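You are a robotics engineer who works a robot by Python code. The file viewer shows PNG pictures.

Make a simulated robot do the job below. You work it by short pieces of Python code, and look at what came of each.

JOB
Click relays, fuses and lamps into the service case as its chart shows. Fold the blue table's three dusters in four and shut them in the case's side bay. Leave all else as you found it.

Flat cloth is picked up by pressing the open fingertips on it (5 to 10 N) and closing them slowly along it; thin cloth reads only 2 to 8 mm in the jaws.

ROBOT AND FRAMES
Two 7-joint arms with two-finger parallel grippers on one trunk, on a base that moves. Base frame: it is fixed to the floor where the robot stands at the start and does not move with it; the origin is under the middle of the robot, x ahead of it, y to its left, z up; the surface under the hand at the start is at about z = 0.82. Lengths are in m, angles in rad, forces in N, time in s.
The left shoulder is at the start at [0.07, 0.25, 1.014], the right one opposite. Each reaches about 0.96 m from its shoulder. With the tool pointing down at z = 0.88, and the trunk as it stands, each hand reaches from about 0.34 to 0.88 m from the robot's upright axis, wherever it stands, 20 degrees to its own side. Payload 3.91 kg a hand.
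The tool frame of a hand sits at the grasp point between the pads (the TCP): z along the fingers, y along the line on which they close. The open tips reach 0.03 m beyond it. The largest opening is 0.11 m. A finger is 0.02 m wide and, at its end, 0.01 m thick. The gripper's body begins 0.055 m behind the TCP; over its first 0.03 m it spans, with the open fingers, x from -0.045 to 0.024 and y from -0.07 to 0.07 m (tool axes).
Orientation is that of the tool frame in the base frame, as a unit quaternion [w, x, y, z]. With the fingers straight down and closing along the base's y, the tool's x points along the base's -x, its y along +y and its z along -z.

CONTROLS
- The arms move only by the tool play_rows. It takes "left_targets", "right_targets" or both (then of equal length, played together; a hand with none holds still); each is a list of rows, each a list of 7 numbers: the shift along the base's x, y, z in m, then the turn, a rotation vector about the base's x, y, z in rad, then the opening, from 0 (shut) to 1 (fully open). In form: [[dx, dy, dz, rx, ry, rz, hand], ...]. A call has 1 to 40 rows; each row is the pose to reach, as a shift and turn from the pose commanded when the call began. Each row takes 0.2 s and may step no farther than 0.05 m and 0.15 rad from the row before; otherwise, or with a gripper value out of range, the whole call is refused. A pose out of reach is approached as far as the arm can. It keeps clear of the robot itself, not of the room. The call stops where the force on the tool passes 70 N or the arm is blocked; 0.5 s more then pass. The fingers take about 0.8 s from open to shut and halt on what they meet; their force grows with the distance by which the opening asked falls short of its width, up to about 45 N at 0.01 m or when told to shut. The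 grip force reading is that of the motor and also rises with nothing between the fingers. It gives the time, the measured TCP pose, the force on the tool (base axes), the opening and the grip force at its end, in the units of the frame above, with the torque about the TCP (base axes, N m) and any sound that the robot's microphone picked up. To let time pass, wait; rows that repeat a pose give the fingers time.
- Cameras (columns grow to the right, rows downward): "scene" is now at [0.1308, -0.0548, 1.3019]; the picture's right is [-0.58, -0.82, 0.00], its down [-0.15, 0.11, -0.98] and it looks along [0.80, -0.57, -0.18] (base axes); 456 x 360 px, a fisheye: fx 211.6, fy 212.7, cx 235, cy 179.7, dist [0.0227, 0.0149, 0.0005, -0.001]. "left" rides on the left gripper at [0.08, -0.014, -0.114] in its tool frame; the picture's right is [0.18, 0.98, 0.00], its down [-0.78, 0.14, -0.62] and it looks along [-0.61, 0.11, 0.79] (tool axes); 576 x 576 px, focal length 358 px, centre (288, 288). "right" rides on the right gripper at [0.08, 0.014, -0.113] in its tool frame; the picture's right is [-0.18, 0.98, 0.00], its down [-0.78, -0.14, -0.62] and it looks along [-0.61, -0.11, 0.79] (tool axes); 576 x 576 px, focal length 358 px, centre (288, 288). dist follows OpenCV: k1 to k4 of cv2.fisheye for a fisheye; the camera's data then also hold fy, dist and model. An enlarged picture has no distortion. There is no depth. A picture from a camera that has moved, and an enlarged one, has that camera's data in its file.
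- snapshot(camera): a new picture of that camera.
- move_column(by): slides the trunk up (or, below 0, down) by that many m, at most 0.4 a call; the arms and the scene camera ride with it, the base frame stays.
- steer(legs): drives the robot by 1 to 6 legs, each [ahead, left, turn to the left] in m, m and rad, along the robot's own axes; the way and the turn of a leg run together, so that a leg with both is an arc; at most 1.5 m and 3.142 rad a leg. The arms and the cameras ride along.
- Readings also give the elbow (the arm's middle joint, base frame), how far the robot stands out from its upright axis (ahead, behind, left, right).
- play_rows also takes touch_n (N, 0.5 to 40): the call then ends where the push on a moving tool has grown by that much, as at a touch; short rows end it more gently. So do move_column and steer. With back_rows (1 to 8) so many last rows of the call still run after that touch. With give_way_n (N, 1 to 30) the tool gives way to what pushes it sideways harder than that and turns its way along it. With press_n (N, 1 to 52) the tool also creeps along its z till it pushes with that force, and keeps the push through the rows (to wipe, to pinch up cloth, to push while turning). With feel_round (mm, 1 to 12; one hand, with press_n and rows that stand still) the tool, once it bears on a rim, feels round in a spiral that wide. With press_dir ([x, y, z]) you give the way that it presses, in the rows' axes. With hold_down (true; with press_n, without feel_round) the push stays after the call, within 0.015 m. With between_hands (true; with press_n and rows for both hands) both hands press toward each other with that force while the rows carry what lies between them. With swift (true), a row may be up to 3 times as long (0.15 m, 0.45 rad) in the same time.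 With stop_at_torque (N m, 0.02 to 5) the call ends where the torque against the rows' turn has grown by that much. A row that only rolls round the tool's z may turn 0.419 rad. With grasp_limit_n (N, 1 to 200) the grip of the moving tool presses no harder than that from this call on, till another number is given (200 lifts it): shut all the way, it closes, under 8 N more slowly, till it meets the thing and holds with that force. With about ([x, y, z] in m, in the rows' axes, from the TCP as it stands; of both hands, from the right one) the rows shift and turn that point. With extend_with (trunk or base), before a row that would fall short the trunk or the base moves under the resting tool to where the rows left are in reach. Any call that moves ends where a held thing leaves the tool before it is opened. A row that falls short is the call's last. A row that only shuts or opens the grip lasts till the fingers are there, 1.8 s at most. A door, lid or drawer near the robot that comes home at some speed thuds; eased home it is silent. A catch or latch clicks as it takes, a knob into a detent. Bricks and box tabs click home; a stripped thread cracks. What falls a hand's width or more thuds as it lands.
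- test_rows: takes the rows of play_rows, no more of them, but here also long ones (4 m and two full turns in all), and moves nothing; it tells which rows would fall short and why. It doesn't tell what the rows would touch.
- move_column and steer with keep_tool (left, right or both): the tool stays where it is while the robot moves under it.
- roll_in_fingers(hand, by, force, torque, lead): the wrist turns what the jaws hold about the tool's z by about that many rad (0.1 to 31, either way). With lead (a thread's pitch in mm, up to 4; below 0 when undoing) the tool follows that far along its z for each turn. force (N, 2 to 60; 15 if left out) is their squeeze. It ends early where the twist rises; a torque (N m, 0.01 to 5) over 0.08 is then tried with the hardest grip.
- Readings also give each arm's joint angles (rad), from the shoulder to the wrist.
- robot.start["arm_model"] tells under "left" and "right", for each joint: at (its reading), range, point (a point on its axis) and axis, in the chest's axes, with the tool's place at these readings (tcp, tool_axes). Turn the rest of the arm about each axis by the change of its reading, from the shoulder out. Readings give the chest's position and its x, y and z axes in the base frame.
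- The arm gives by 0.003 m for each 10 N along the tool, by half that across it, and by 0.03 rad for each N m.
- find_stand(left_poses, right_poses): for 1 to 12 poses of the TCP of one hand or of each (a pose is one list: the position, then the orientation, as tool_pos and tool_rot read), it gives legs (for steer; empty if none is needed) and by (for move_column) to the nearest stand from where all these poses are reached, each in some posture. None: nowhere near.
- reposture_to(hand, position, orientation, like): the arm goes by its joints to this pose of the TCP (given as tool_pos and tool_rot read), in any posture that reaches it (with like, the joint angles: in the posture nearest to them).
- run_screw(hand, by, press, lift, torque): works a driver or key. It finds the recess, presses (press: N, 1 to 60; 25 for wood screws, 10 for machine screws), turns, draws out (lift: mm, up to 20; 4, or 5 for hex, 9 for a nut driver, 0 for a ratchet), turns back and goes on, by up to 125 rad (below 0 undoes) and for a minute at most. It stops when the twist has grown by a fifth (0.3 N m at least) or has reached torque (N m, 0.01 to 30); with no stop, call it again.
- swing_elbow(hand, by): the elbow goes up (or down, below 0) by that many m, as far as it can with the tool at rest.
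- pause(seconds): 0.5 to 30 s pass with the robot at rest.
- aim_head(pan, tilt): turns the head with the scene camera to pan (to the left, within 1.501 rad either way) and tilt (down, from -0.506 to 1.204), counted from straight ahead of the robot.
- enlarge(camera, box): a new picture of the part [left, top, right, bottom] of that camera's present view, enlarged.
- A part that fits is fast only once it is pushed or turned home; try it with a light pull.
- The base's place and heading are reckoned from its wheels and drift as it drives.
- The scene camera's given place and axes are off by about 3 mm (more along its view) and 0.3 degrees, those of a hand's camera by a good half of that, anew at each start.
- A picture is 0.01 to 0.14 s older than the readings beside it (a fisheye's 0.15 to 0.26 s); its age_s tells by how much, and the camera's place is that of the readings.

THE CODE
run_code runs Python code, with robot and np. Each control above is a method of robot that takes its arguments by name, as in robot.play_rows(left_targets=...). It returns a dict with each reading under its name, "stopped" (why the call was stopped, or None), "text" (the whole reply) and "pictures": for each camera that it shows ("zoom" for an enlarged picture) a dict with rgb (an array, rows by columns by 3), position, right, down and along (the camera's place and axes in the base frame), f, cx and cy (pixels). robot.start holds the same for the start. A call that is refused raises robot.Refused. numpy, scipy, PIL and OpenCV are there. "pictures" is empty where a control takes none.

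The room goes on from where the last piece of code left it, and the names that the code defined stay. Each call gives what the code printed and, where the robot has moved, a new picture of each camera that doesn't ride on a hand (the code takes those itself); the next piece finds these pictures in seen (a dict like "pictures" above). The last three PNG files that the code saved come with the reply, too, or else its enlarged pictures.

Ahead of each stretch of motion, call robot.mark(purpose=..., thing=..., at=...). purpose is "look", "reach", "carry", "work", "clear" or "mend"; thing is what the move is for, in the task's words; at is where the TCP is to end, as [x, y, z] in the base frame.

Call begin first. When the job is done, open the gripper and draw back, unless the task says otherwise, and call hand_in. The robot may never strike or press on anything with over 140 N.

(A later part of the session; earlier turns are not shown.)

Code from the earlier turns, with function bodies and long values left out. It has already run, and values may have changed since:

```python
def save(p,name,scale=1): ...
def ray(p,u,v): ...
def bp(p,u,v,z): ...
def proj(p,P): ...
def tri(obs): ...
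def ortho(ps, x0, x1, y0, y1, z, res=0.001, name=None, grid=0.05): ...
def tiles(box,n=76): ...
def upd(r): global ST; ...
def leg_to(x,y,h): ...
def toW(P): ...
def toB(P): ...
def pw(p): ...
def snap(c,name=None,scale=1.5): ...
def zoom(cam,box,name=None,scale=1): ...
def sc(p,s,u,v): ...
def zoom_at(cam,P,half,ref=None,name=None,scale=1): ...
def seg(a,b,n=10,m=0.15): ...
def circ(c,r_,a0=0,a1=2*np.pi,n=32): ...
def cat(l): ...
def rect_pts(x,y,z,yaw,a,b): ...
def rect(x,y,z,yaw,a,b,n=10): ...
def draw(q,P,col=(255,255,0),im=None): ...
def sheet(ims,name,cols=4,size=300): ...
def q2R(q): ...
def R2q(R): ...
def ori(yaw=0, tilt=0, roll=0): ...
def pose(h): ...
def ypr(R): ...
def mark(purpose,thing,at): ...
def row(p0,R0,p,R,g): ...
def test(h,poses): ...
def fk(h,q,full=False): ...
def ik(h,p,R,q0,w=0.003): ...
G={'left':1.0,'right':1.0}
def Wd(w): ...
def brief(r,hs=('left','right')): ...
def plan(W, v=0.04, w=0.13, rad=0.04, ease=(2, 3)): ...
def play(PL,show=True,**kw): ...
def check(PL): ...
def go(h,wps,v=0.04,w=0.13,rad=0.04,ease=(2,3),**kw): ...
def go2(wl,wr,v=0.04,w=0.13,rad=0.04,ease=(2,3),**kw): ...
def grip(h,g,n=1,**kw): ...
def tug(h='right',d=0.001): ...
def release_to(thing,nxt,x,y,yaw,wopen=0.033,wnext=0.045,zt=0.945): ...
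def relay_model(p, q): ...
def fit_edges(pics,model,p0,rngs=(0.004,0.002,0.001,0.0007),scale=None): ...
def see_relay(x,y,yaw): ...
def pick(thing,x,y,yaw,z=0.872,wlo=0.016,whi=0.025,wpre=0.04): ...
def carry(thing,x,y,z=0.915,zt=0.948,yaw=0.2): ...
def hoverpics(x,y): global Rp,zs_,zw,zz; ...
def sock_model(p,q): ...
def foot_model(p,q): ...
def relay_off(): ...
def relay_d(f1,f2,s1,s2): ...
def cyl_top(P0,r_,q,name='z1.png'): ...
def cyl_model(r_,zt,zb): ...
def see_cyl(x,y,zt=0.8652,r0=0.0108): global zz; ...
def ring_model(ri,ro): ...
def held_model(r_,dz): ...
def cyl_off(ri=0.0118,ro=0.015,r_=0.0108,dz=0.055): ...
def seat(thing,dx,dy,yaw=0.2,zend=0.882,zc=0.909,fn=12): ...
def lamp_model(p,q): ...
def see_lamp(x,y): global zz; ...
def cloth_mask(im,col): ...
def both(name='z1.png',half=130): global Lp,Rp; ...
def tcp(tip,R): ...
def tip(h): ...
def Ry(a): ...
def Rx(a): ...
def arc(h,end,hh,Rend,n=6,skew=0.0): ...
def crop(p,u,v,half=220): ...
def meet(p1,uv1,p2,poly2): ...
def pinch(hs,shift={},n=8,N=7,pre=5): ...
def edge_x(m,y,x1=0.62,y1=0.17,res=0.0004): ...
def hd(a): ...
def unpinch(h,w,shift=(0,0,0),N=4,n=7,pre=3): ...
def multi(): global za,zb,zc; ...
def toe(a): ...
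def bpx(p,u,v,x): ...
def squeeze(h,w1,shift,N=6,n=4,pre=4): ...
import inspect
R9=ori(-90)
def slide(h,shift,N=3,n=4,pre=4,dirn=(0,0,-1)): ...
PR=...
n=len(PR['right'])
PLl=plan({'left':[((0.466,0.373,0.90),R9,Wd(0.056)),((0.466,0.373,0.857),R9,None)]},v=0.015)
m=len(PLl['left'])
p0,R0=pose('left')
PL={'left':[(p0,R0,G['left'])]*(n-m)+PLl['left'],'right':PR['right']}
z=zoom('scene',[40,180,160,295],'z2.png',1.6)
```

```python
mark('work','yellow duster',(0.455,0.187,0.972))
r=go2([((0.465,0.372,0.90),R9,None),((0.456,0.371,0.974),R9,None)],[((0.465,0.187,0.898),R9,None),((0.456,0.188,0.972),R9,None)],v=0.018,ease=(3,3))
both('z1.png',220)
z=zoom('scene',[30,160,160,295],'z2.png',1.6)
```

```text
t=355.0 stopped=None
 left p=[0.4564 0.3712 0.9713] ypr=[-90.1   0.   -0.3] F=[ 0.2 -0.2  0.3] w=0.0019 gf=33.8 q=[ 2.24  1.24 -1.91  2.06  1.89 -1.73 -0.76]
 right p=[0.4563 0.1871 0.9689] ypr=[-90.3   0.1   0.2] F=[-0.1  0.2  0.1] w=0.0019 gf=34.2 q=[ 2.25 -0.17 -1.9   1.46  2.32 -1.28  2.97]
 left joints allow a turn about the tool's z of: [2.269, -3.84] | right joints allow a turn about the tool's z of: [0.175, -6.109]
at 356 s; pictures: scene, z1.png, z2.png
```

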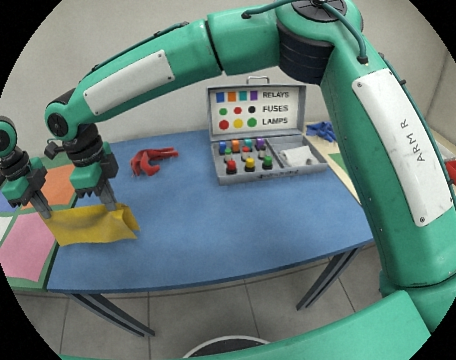

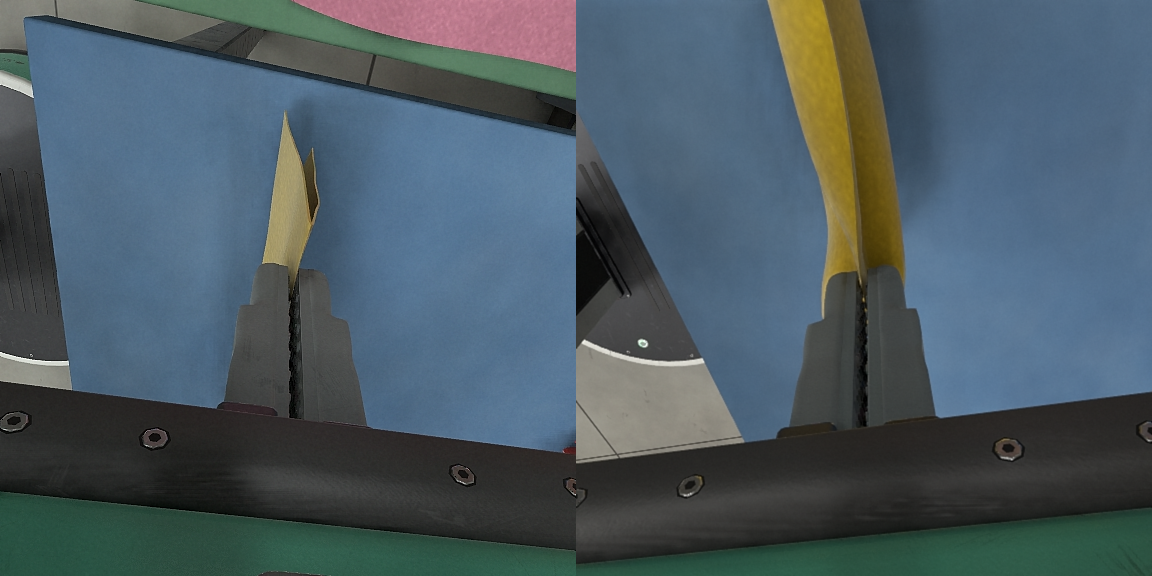

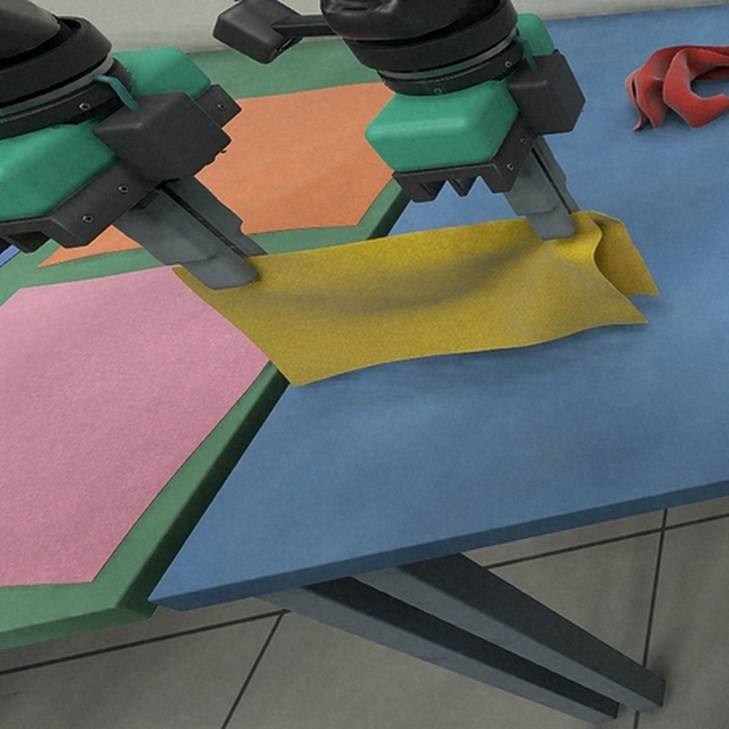

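```python
def T(a): return Ry(a)*R9
def wp2(seq,yl,yr,dz=0.002):
    L=[(tcp((x,yl+dy,z+dz),T(a)),T(a),None) for x,dy,z,a in seq]; Rr=[(tcp((x,yr+dy,z),T(a)),T(a),None) for x,dy,z,a in seq]; return L,Rr
L,Rr=wp2([(0.445,-0.05,0.944,0),(0.448,-0.06,0.94,2),(0.475,-0.06,0.914,8),(0.525,-0.06,0.884,16),(0.592,-0.06,0.833,25)],0.371,0.188)
mark('work','yellow duster',tuple(Rr[-1][0]))
r=go2(L,Rr,v=0.015,w=0.08,rad=0.02,ease=(3,3))
both('z1.png',220)
z=zoom('scene',[50,160,190,295],'z2.png',1.6)
```

```text
t=360.1 stopped=None
 left p=[0.6043 0.3112 0.8622] ypr=[-89.8  -0.  -24.7] F=[-0.1 -0.2  0.5] w=0.0019 gf=33.4 q=[ 1.89  0.73 -2.02  1.4   2.09 -1.74 -0.97]
 right p=[0.6047 0.1283 0.8607] ypr=[-89.9  -0.1 -24.9] F=[0.2 0.9 0.2] w=0.0019 gf=34.7 q=[ 1.8  -0.19 -1.99  0.83  2.4  -1.66  2.49]
 left joints allow a turn about the tool's z of: [2.094, -4.189] | right joints allow a turn about the tool's z of: [0.698, -5.585]
at 360 s; pictures: scene, z1.png, z2.png
```

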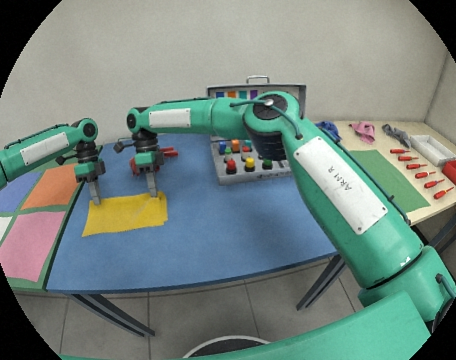

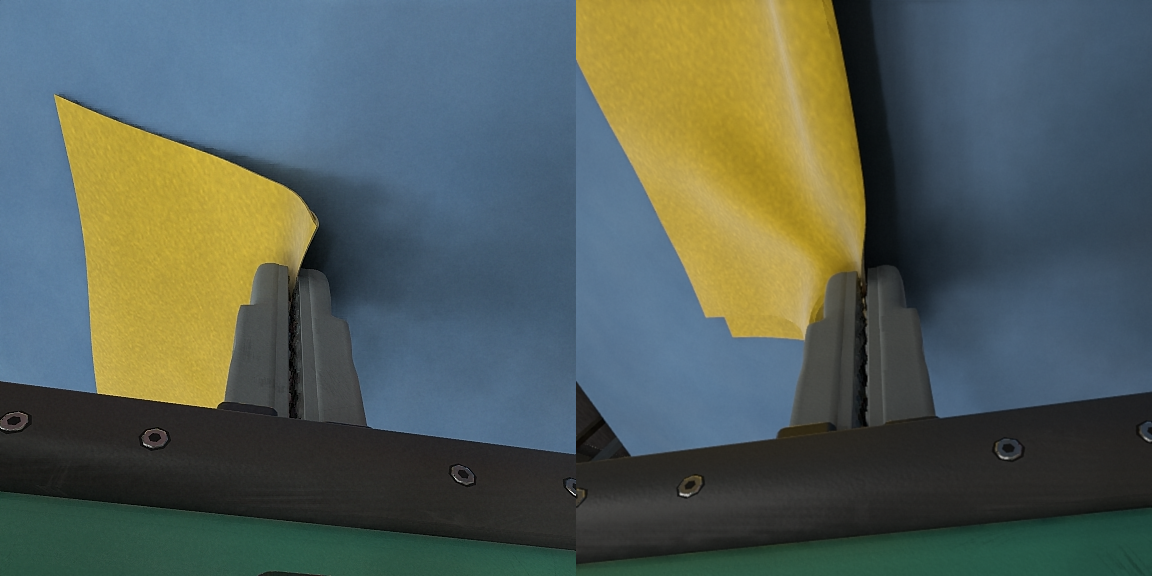

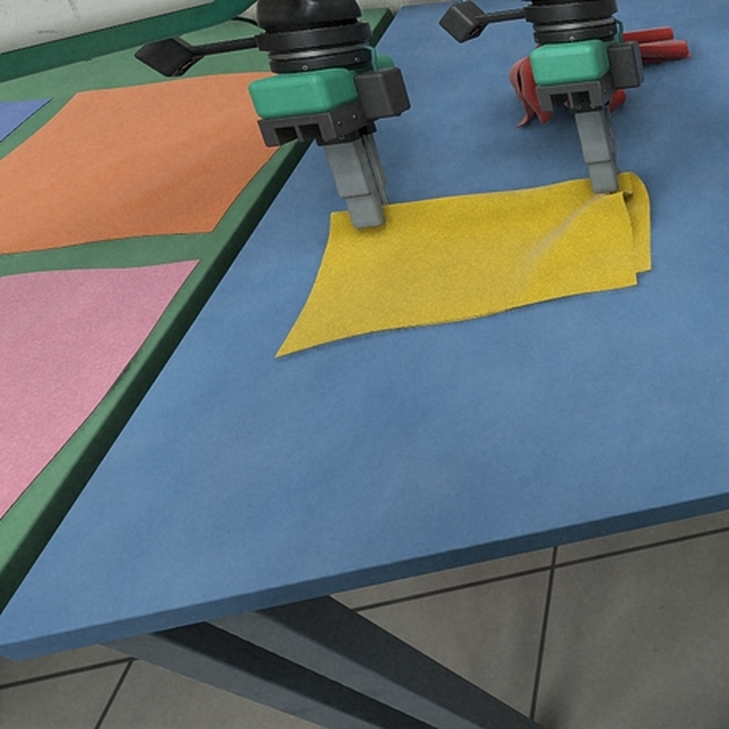

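```python
mark('clear','yellow duster',(0.548,0.115,0.93))
r=go2([(None,None,Wd(0.016))],[(None,None,Wd(0.016))],show=False)
L,Rr=wp2([(0.612,-0.06,0.833,25),(0.632,-0.06,0.840,25)],0.371,0.188,dz=0.002)
r=go2(L,Rr,v=0.012,w=0.08,rad=0.01,ease=(1,1),show=False)
R0=ori(0)
mark('reach','yellow duster',(0.548,0.115,0.93))
r=go2([((0.655,0.32,0.92),T(12),None),((0.68,0.335,0.965),T(4),Wd(0.056)),((0.70,0.345,0.985),R9,None)],
      [((0.635,0.125,0.915),T(12),None),((0.59,0.118,0.945),ori(-50),Wd(0.058)),((0.548,0.115,0.93),R0,None)],v=0.03,w=0.13,rad=0.03)
pr=snap('right','r0.png',1.2)
z=zoom('scene',[50,160,190,295],'z2.png',1.6)
o=ortho([pr],0.44,0.66,0.03,0.36,0.824,0.0004,'o1.png',0.02)
```

```text
t=367.9 stopped=None
 left p=[0.7005 0.3446 0.9852] ypr=[-89.9   0.   -0.3] F=[ 0.2 -0.3  0.4] w=0.0556 gf=0.1 q=[ 2.04  0.69 -1.96  1.21  1.93 -1.63 -1.11]
 right p=[0.5463 0.1147 0.9295] ypr=[-0.1 -0.4  0.1] F=[0.3 0.2 0. ] w=0.0578 gf=0.0 q=[ 1.99  0.01 -1.82  1.43  2.03 -1.41  1.32]
 left joints allow a turn about the tool's z of: [1.92, -4.189] | right joints allow a turn about the tool's z of: [2.094, -4.363]
at 368 s; pictures: scene, r0.png, z2.png, o1.png
```

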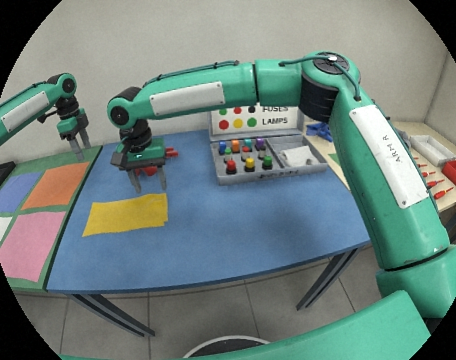

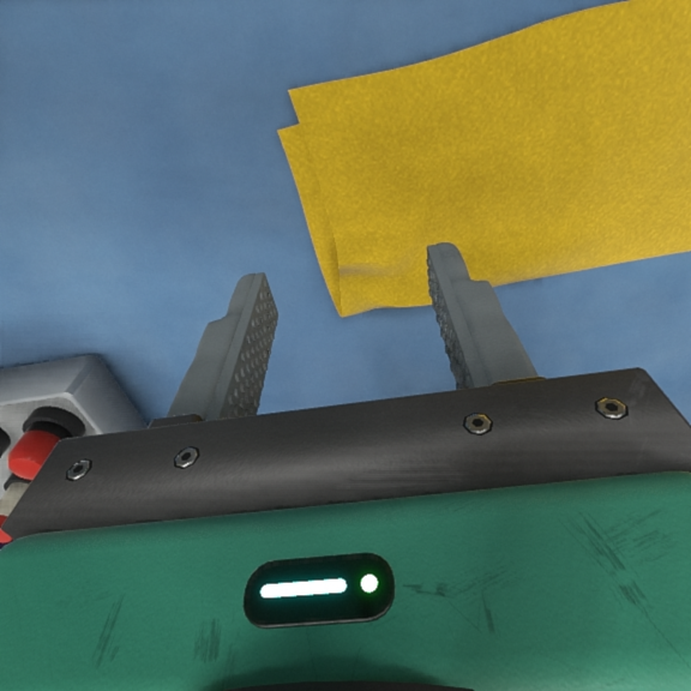

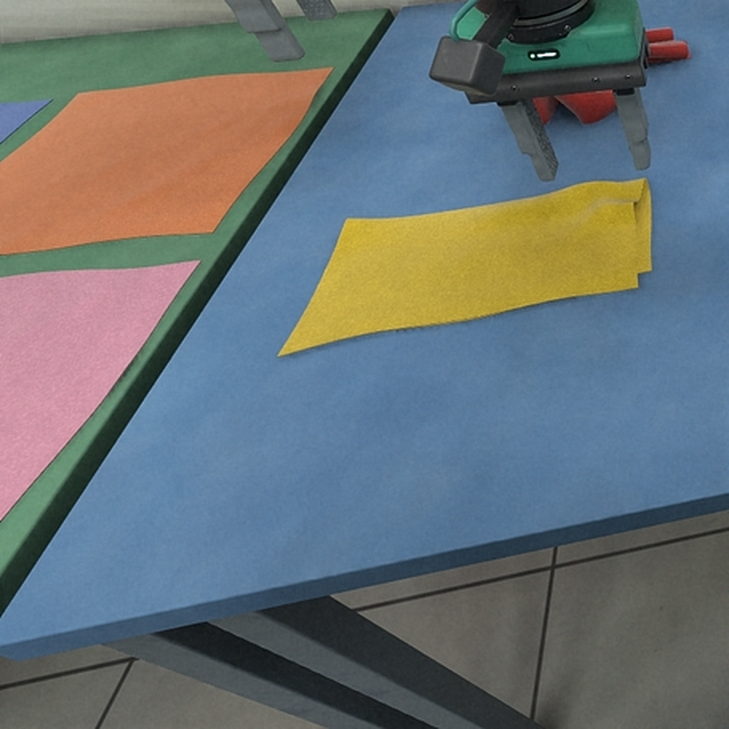

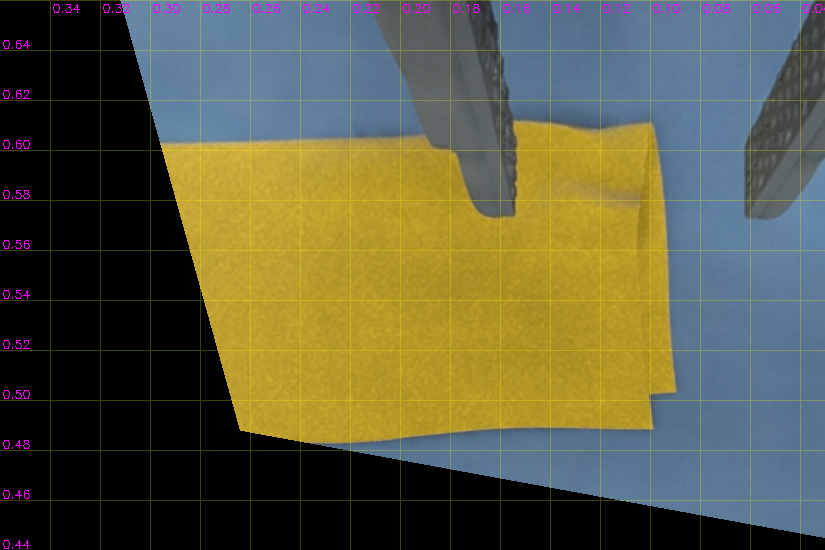

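```python
mark('reach','yellow duster',(0.550,0.116,0.852))
r=go('right',[((0.550,0.116,0.90),R0,None),((0.550,0.116,0.856),R0,None)],v=0.02,ease=(2,3))
p1=snap('right','r0.png',1.2)
mark('work','yellow duster',(0.550,0.145,0.850))
r=squeeze('right',0.030,(0,0.014,0),N=6,n=4,pre=5)
p2=snap('right','r1.png',1.2)
z=zoom('scene',[125,175,185,235],'z2.png',1.6)
```

```text
t=370.1 stopped=None
 right p=[0.5504 0.1158 0.8566] ypr=[-0.2 -0.   0. ] F=[0.1 0.3 0.3] w=0.0578 gf=0.1 q=[ 1.91 -0.   -1.89  1.45  1.95 -1.31  1.35]
 right joints allow a turn about the tool's z of: [1.92, -4.363]
t=372.3 stopped=None
 right p=[0.5506 0.1293 0.8493] ypr=[-0.1 -0.   0.3] F=[-0.7 -2.4  6.5] w=0.0301 gf=0.1 q=[ 1.88 -0.04 -1.89  1.42  1.94 -1.31  1.35]
 right joints allow a turn about the tool's z of: [1.92, -4.363]
at 372 s; pictures: scene, r0.png, r1.png, z2.png
```

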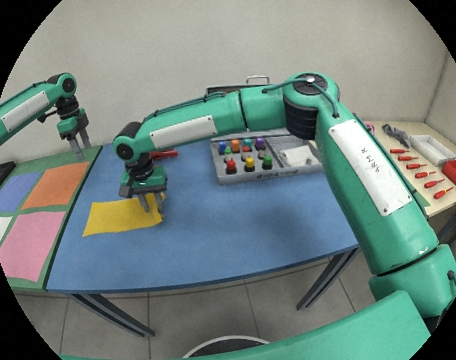

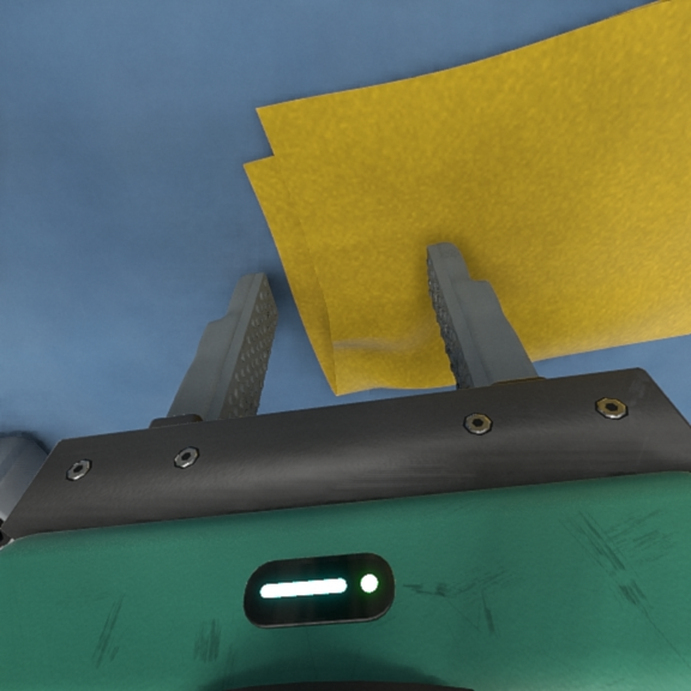

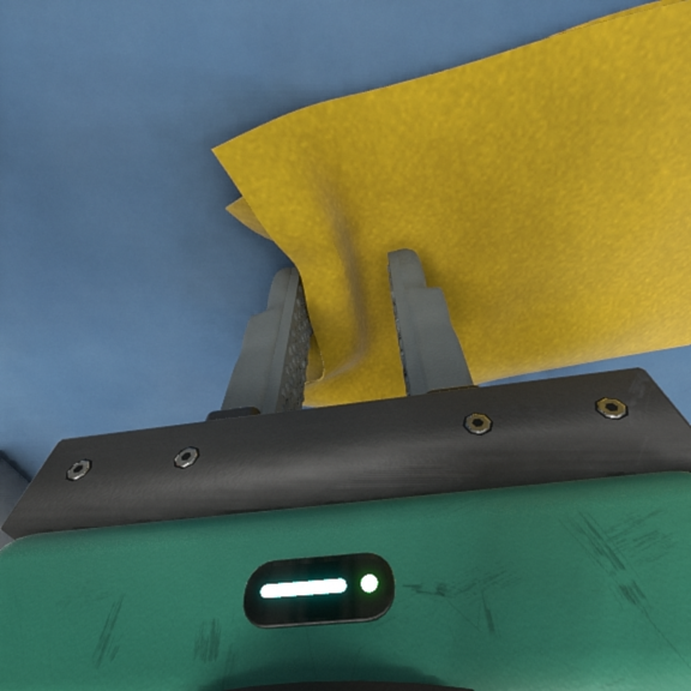

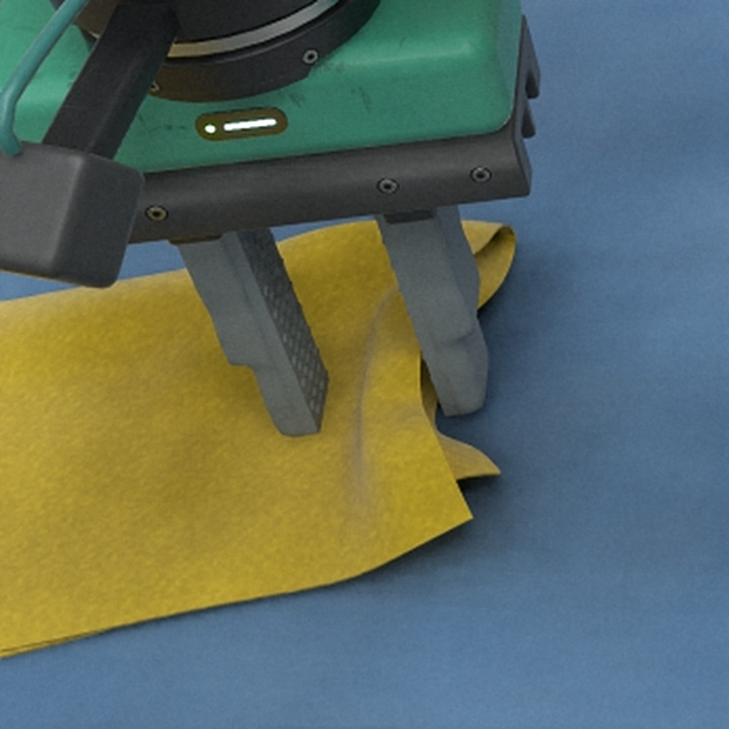

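```python
r=pinch(['right'],{'right':(0,0.014,0)},n=5,N=5,pre=1)
p1=snap('right','r0.png',1.2)
mark('carry','yellow duster',(0.550,0.150,0.92))
r=go('right',[((0.550,0.150,0.92),R0,None)],v=0.018,ease=(3,2))
p2=snap('right','r1.png',1.2)
z=zoom('scene',[100,160,190,250],'z2.png',1.6)
```

```text
t=373.9 stopped=None
 right p=[0.5507 0.1425 0.8494] ypr=[-0.2  0.1 -0.2] F=[ 0.4 -3.8  5.6] w=0.0023 gf=29.6 q=[ 1.88 -0.07 -1.88  1.38  1.94 -1.32  1.35]
 right joints allow a turn about the tool's z of: [1.745, -4.363]
t=375.8 stopped=None
 right p=[0.5498 0.1516 0.9179] ypr=[ 0.3 -0.   0. ] F=[0.3 0.2 0. ] w=0.0023 gf=29.7 q=[ 1.96 -0.08 -1.81  1.33  2.01 -1.42  1.32]
 right joints allow a turn about the tool's z of: [1.92, -4.363]
at 376 s; pictures: scene, r0.png, r1.png, z2.png
```

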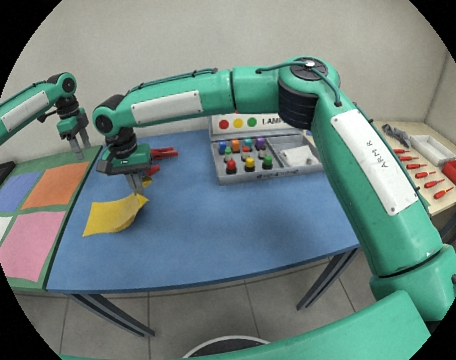

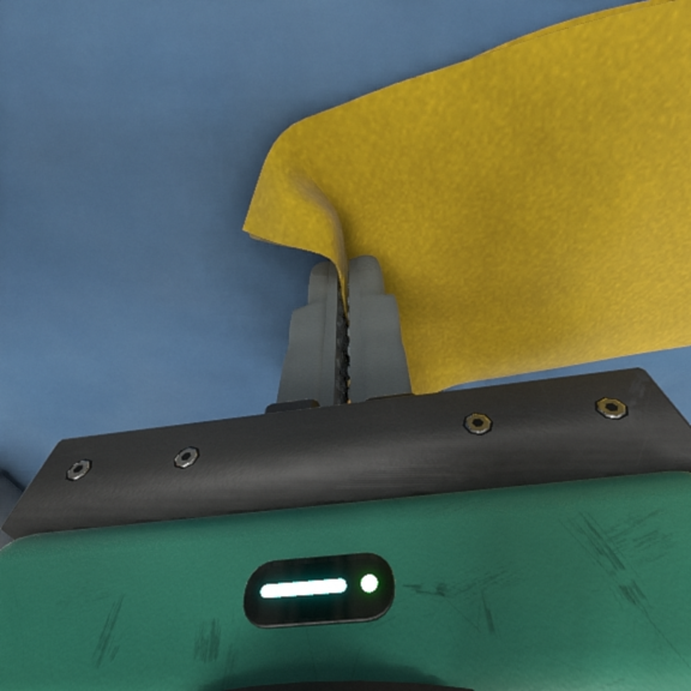

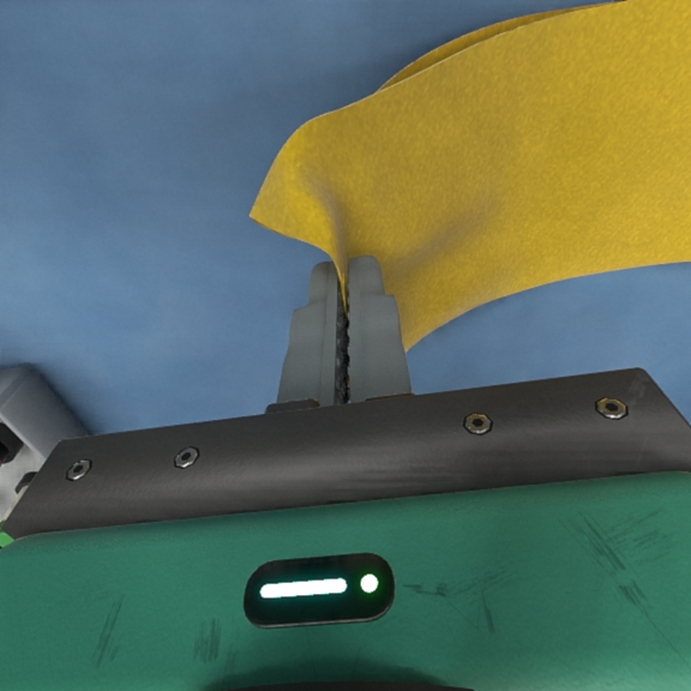

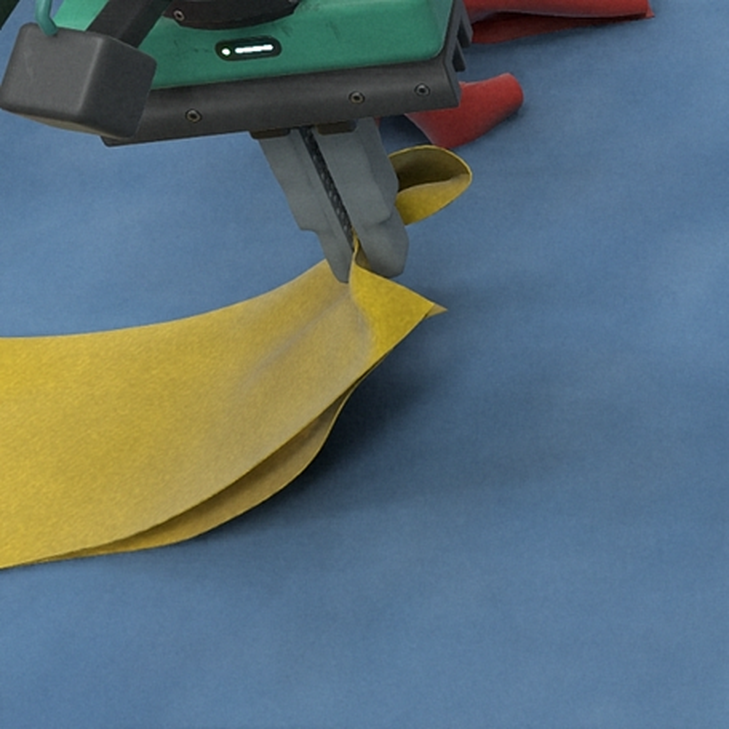

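```python
mark('carry','yellow duster',(0.655,-0.357,1.118))
r=go('right',[((0.550,0.185,1.02),R0,None),((0.550,0.16,1.10),R0,None),((0.545,-0.05,1.115),ori(-35),None),((0.55,-0.30,1.12),ori(-82),None),((0.60,-0.357,1.12),R9,None),((0.655,-0.357,1.118),R9,None)],v=0.024,w=0.09,rad=0.05,ease=(3,6))
p2=snap('right','r1.png',1.2)
z=zoom('scene',[255,70,355,185],'z1.png',1.8)
```

```text
t=384.0 stopped=None
 right p=[ 0.6545 -0.3573  1.117 ] ypr=[-90.1   0.    0.4] F=[-0.   0.1  0.1] w=0.0023 gf=29.5 q=[ 2.3   0.68 -2.04  1.19  2.06 -1.78  2.  ]
 right joints allow a turn about the tool's z of: [1.047, -5.061]
at 384 s; pictures: scene, r1.png, z1.png
```

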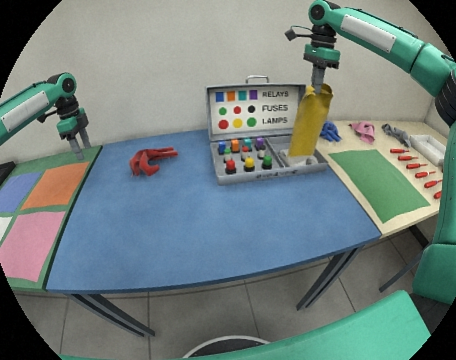

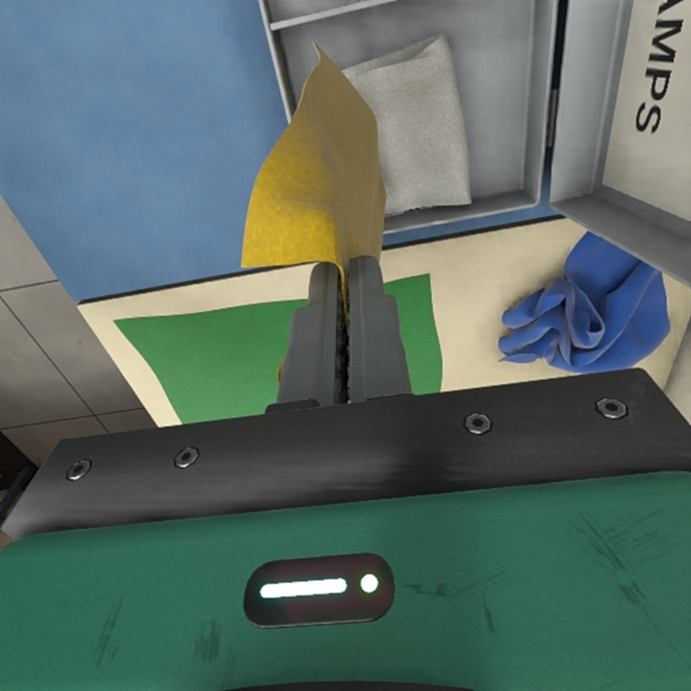

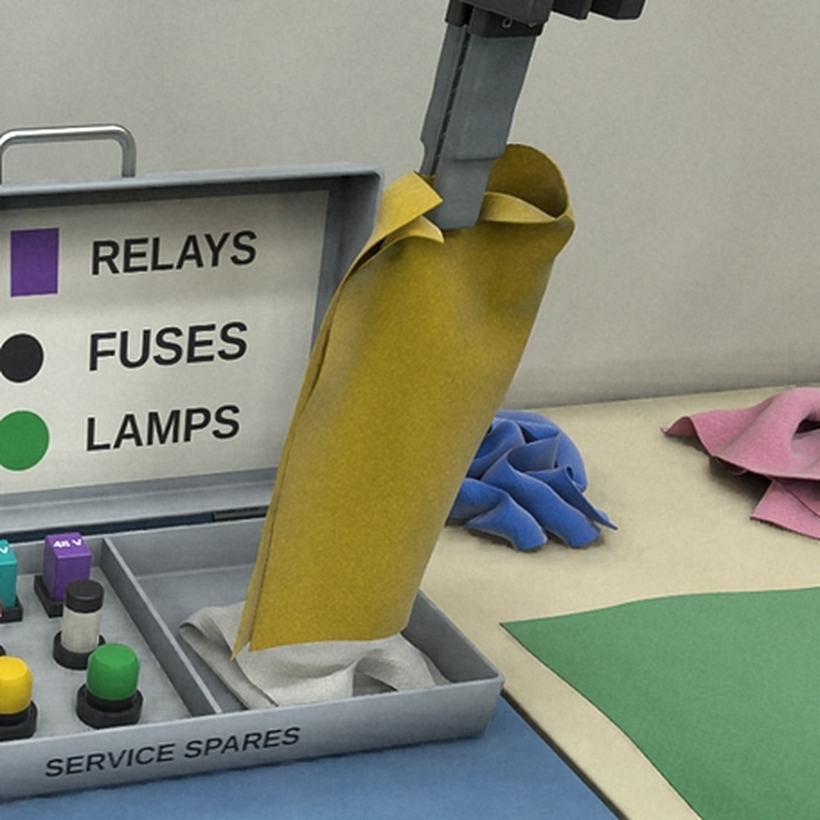

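```python
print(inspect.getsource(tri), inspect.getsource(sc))
print(tri([(p2,317/1.2,43/1.2),(z,232/1.8,659/1.8)]))
print(tri([(p2,243/1.2,267/1.2),(z,443/1.8,202/1.8)]))
for x in (0.63,0.65,0.67):
    print(x,bpx(z,405/1.8,632/1.8,x),bpx(z,572/1.8,225/1.8,x), bpx(z,330/1.8,641/1.8,x))
```

```text
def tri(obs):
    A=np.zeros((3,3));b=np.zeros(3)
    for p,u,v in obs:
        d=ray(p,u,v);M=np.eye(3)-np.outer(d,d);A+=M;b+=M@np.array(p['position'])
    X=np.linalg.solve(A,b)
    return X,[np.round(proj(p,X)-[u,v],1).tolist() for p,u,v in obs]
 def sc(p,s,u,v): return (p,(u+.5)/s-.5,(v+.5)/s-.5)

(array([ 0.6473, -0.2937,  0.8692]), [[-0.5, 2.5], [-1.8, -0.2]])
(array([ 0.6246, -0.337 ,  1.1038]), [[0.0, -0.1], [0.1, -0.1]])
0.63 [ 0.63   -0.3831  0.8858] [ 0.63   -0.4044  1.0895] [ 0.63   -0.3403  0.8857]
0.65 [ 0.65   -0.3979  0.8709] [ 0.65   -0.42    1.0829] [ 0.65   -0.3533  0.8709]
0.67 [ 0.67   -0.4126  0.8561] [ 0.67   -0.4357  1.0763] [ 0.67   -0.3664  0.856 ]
at 384 s; pictures: none, as the robot has not moved
```

```python
mark('work','yellow duster',tuple(tcp((0.793,-0.365,0.926),T(-25))))
r=go('right',[((0.664,-0.365,1.098),R9,None),((0.673,-0.365,1.080),R9,None),(tcp((0.735,-0.365,0.985),T(-12)),T(-12),None),(tcp((0.793,-0.365,0.926),T(-25)),T(-25),None)],v=0.014,w=0.08,rad=0.015,ease=(2,3))
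p2=snap('right','r1.png',1.2)
z=zoom('scene',[260,105,345,185],'z1.png',1.8)
o=ortho([p2],0.58,0.84,-0.48,-0.25,0.84,0.0004,'o1.png',0.02)
```

```text
t=388.2 stopped=None
 right p=[ 0.7807 -0.365   0.9538] ypr=[-90.2  -0.   24.7] F=[0.3 0.4 0.2] w=0.0023 gf=30.1 q=[ 2.04  0.72 -2.07  1.25  1.76 -1.12  2.05]
 right joints allow a turn about the tool's z of: [0.873, -5.061]
at 388 s; pictures: scene, r1.png, z1.png, o1.png
```

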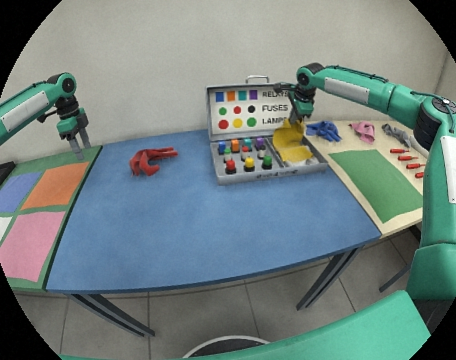

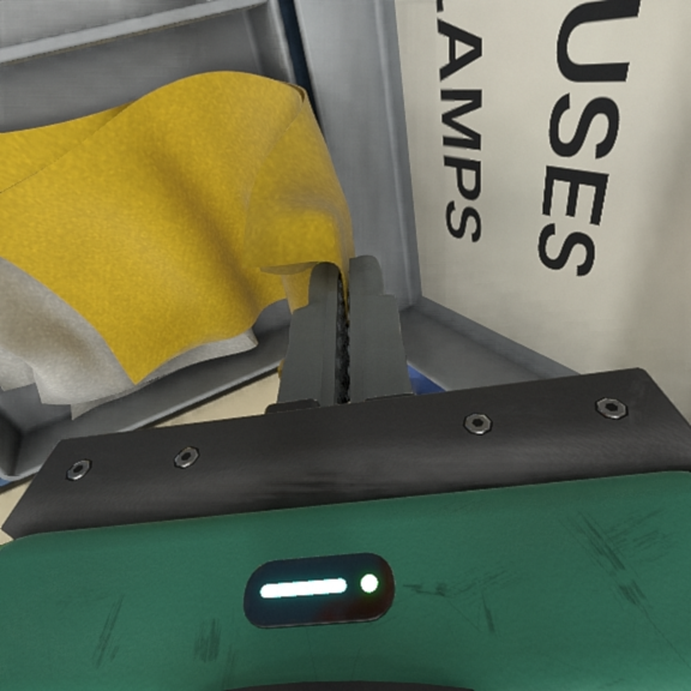

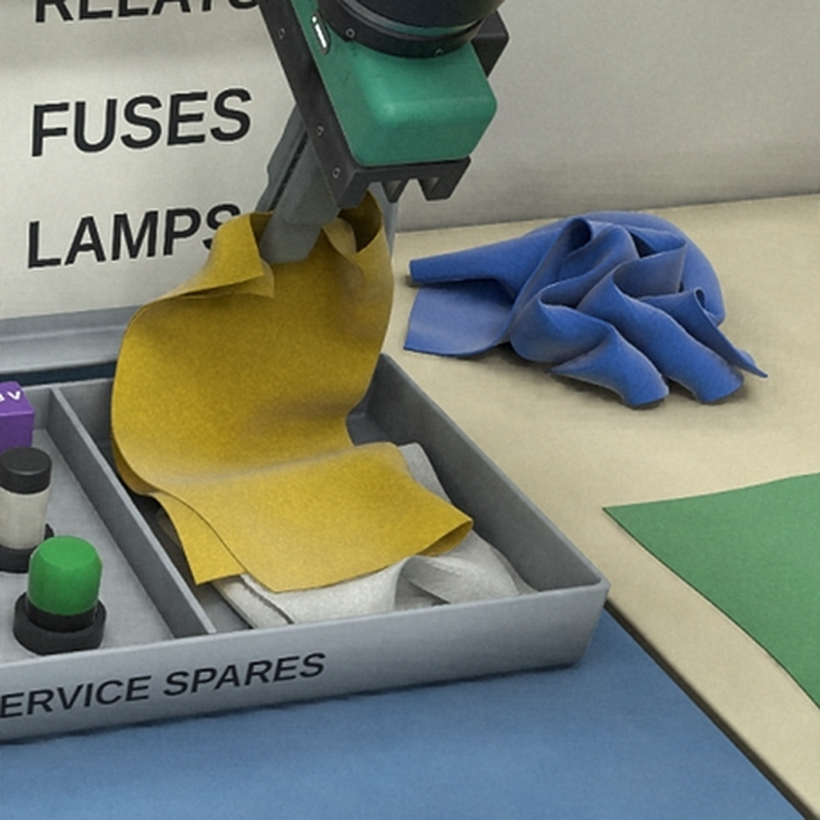

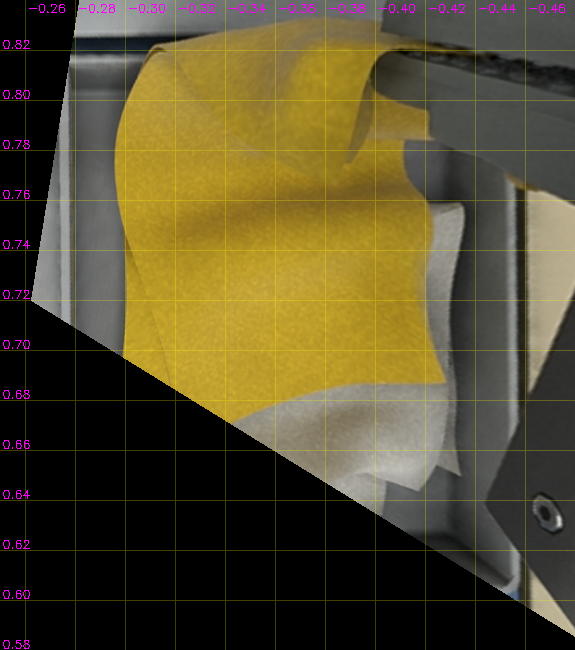

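```python
mark('work','yellow duster',tuple(tcp((0.712,-0.364,0.880),T(-38))))
r=go('right',[(tcp((0.752,-0.365,0.926),T(-33)),T(-33),None),(tcp((0.712,-0.364,0.885),T(-38)),T(-38),None)],v=0.014,w=0.08,rad=0.025,ease=(2,3))
p2=snap('right','r1.png',1.2)
z=zoom('scene',[260,105,345,185],'z1.png',1.8)
o=ortho([p2],0.58,0.84,-0.48,-0.25,0.845,0.0004,'o1.png',0.02)
```

```text
t=391.3 stopped=None
 right p=[ 0.6939 -0.3628  0.9087] ypr=[-89.8  -0.1  38. ] F=[0.2 0.4 0.4] w=0.0023 gf=29.9 q=[ 2.08  0.99 -2.12  1.77  1.31 -0.92  2.45]
 right joints allow a turn about the tool's z of: [0.524, -5.411]
at 391 s; pictures: scene, r1.png, z1.png, o1.png
```

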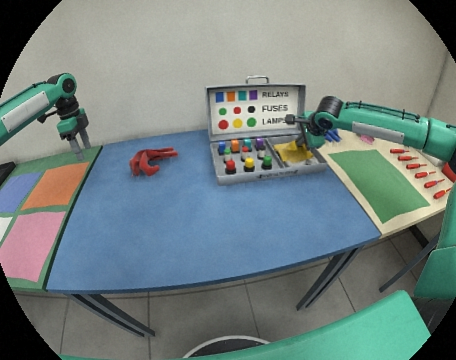

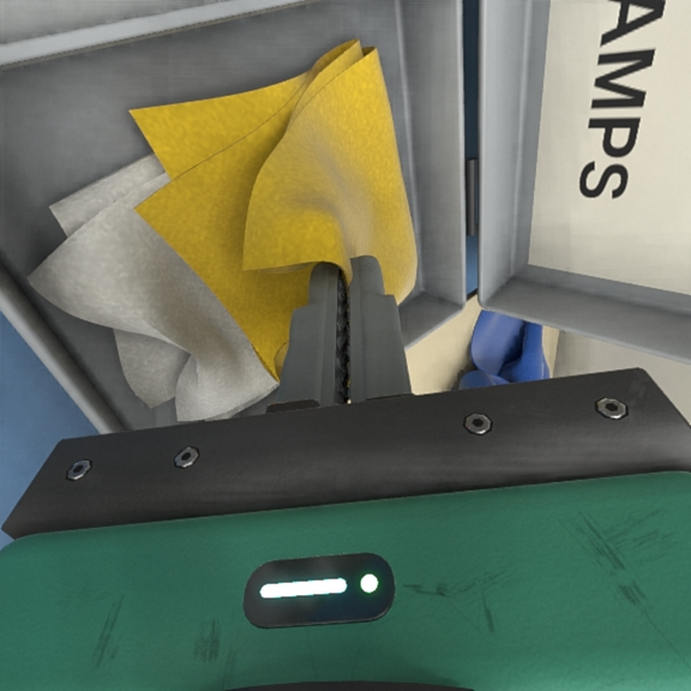

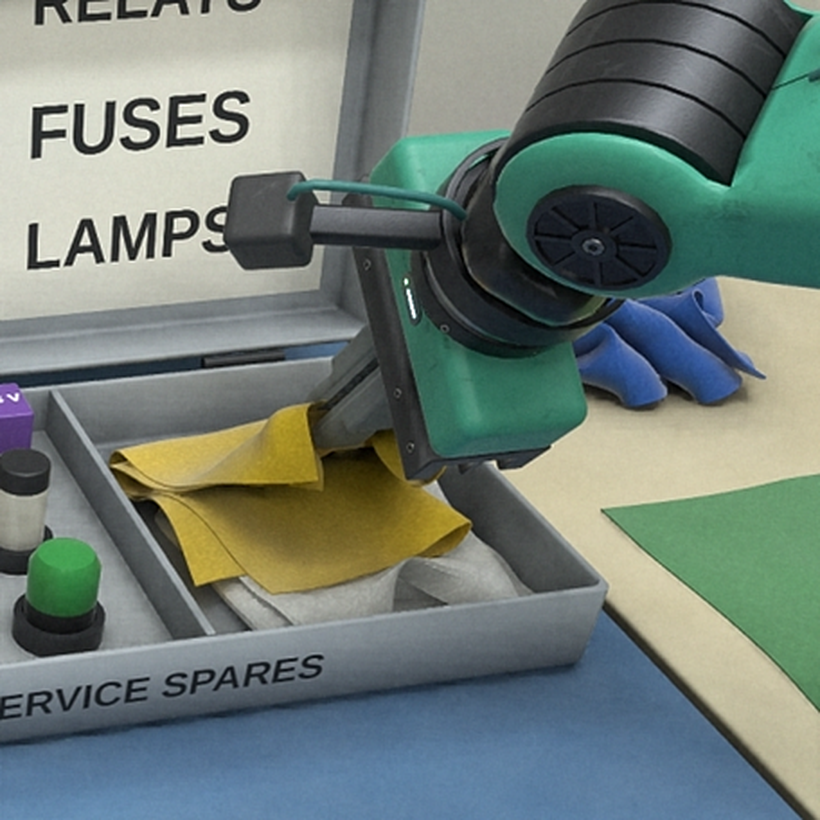

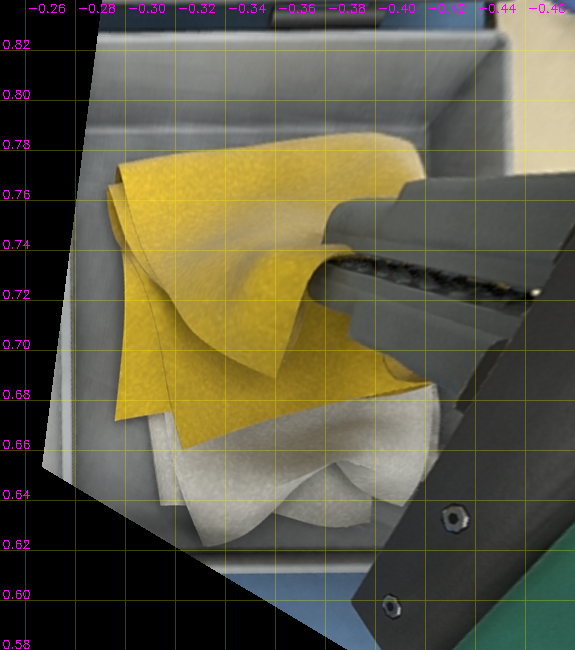

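```python
mark('work','yellow duster',tuple(tcp((0.702,-0.361,0.854),T(-36))))
r=go('right',[(tcp((0.703,-0.362,0.872),T(-38)),T(-38),None),(tcp((0.702,-0.361,0.855),T(-36)),T(-36),None)],v=0.012,w=0.08,rad=0.01,ease=(1,2),show=False)
mark('clear','yellow duster',tuple(tcp((0.655,-0.362,0.925),T(-15))))
grip('right',Wd(0.016),2)
p1=snap('right','r0.png',1.2)
r=go('right',[(tcp((0.684,-0.361,0.861),T(-36)),T(-36),None),(tcp((0.662,-0.361,0.872),T(-33)),T(-33),None),(tcp((0.650,-0.362,0.925),T(-15)),T(-15),None)],v=0.013,w=0.09,ease=(2,2),rad=0.01)
z1=zoom('right',[200,0,500,330],'z0.png',1.5)
z=zoom('scene',[260,105,345,185],'z1.png',1.8)
```

```text
t=393.3 stopped=None
 right p=[ 0.6841 -0.3614  0.8797] ypr=[-89.7   0.   35.9] F=[-0.1  0.5  0.4] w=0.0163 gf=0.0 q=[ 2.04  1.   -2.13  1.79  1.29 -0.92  2.48]
 right joints allow a turn about the tool's z of: [0.524, -5.411]
t=395.9 stopped=None
 right p=[ 0.6419 -0.3617  0.9539] ypr=[-89.9   0.2  15.4] F=[ 0.1 -0.1  0.5] w=0.0163 gf=0.1 q=[ 2.18  0.94 -2.08  1.68  1.74 -1.32  2.23]
 right joints allow a turn about the tool's z of: [0.698, -5.236]
at 396 s; pictures: scene, r0.png, z0.png, z1.png
```

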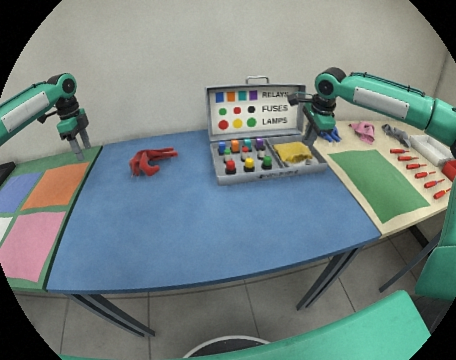

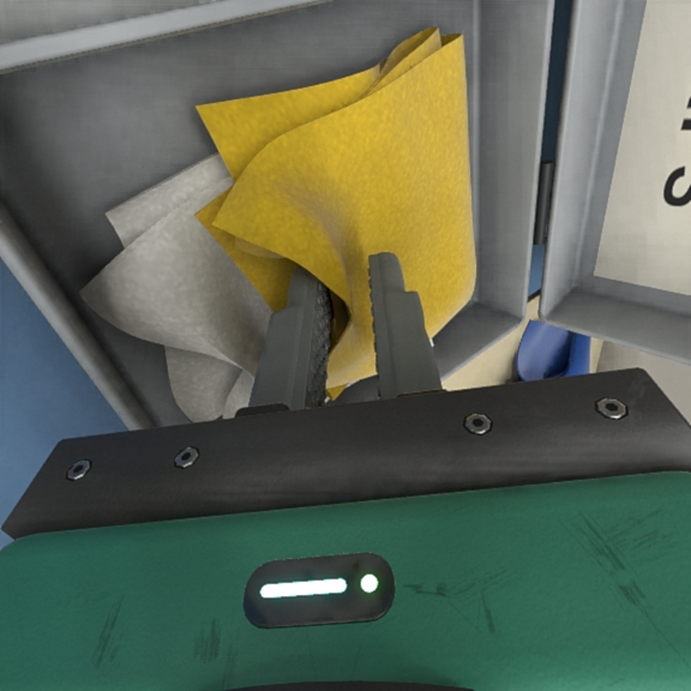

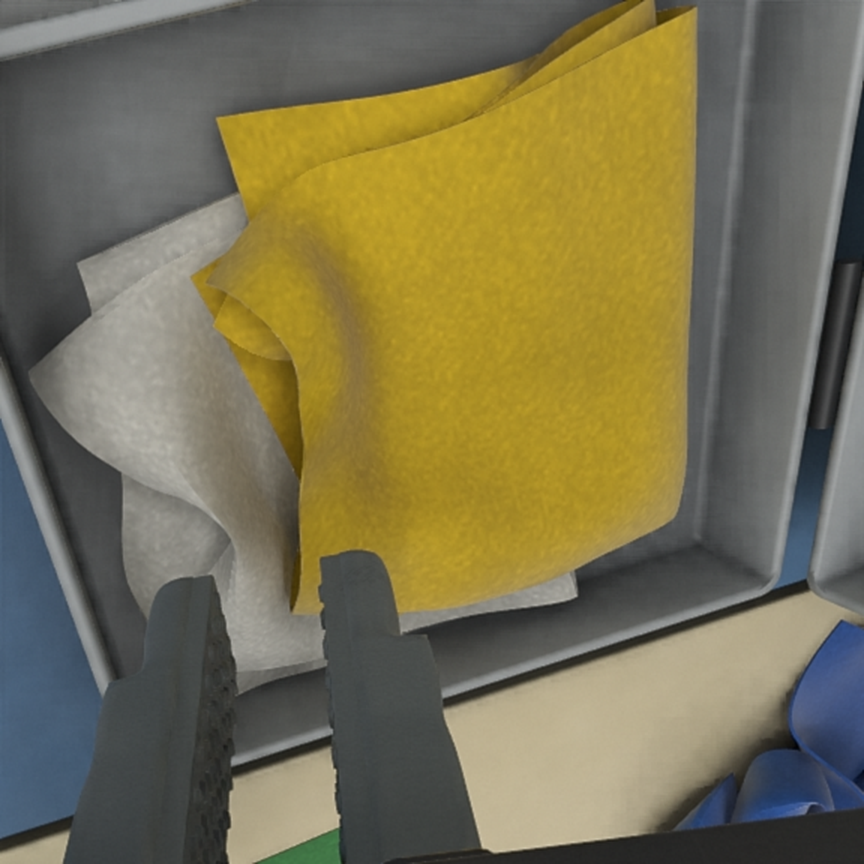

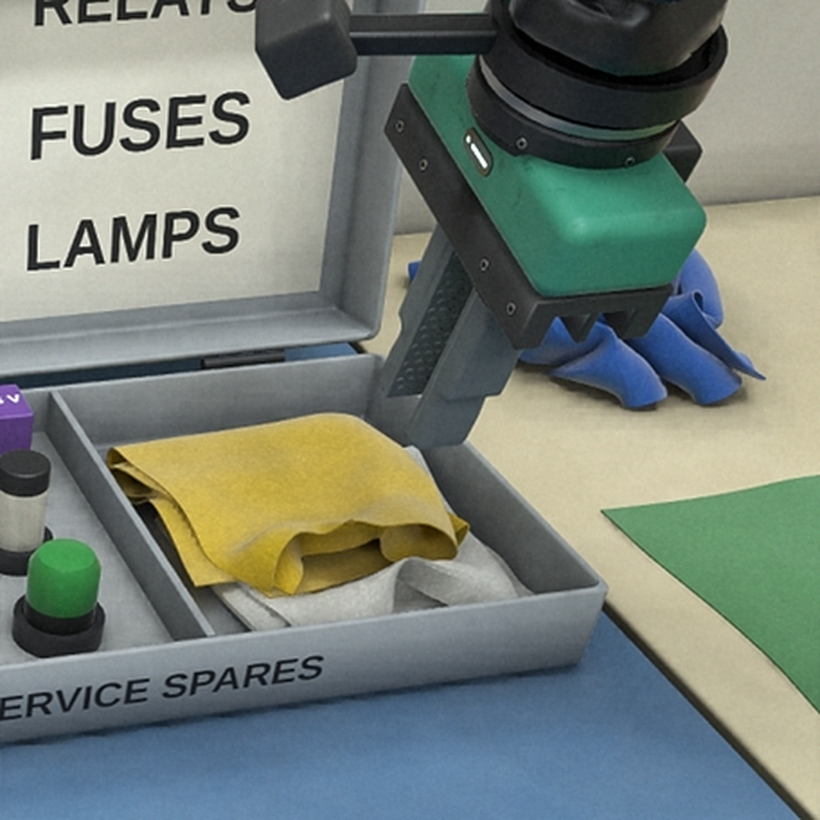

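```python
for nm,a,b in [('arch',(299,410),(352,521)),('fold +y top corner',(696,8),(119,449)),('lower corner',(217,117),(196,586)),('top corner',(208,282),(280,596)),('tube end',(292,611),(471,525)),('fold -y',(683,490),(352,416))]:
    print(nm,tri([sc(z1,1.5,*a),sc(z,1.8,*b)]))
o=ortho([z1],0.58,0.84,-0.48,-0.25,0.85,0.0004,'o1.png',0.02)
```

```text
arch (array([ 0.6744, -0.3558,  0.8612]), [[-3.2, 15.8], [-7.2, 0.1]])
fold +y top corner (array([ 0.7792, -0.2988,  0.8418]), [[-6.9, 9.7], [-3.0, -1.9]])
lower corner (array([ 0.6741, -0.2969,  0.8378]), [[-0.8, 3.0], [-1.0, -0.4]])
top corner (array([ 0.6654, -0.3287,  0.8343]), [[-1.7, 8.0], [-3.5, -0.4]])
tube end (array([ 0.6664, -0.4067,  0.8566]), [[-0.5, 10.9], [-5.9, 1.5]])
fold -y (array([ 0.7929, -0.4175,  0.8356]), [[-4.1, 11.8], [-6.4, 0.1]])
at 396 s; pictures: o1.png
```

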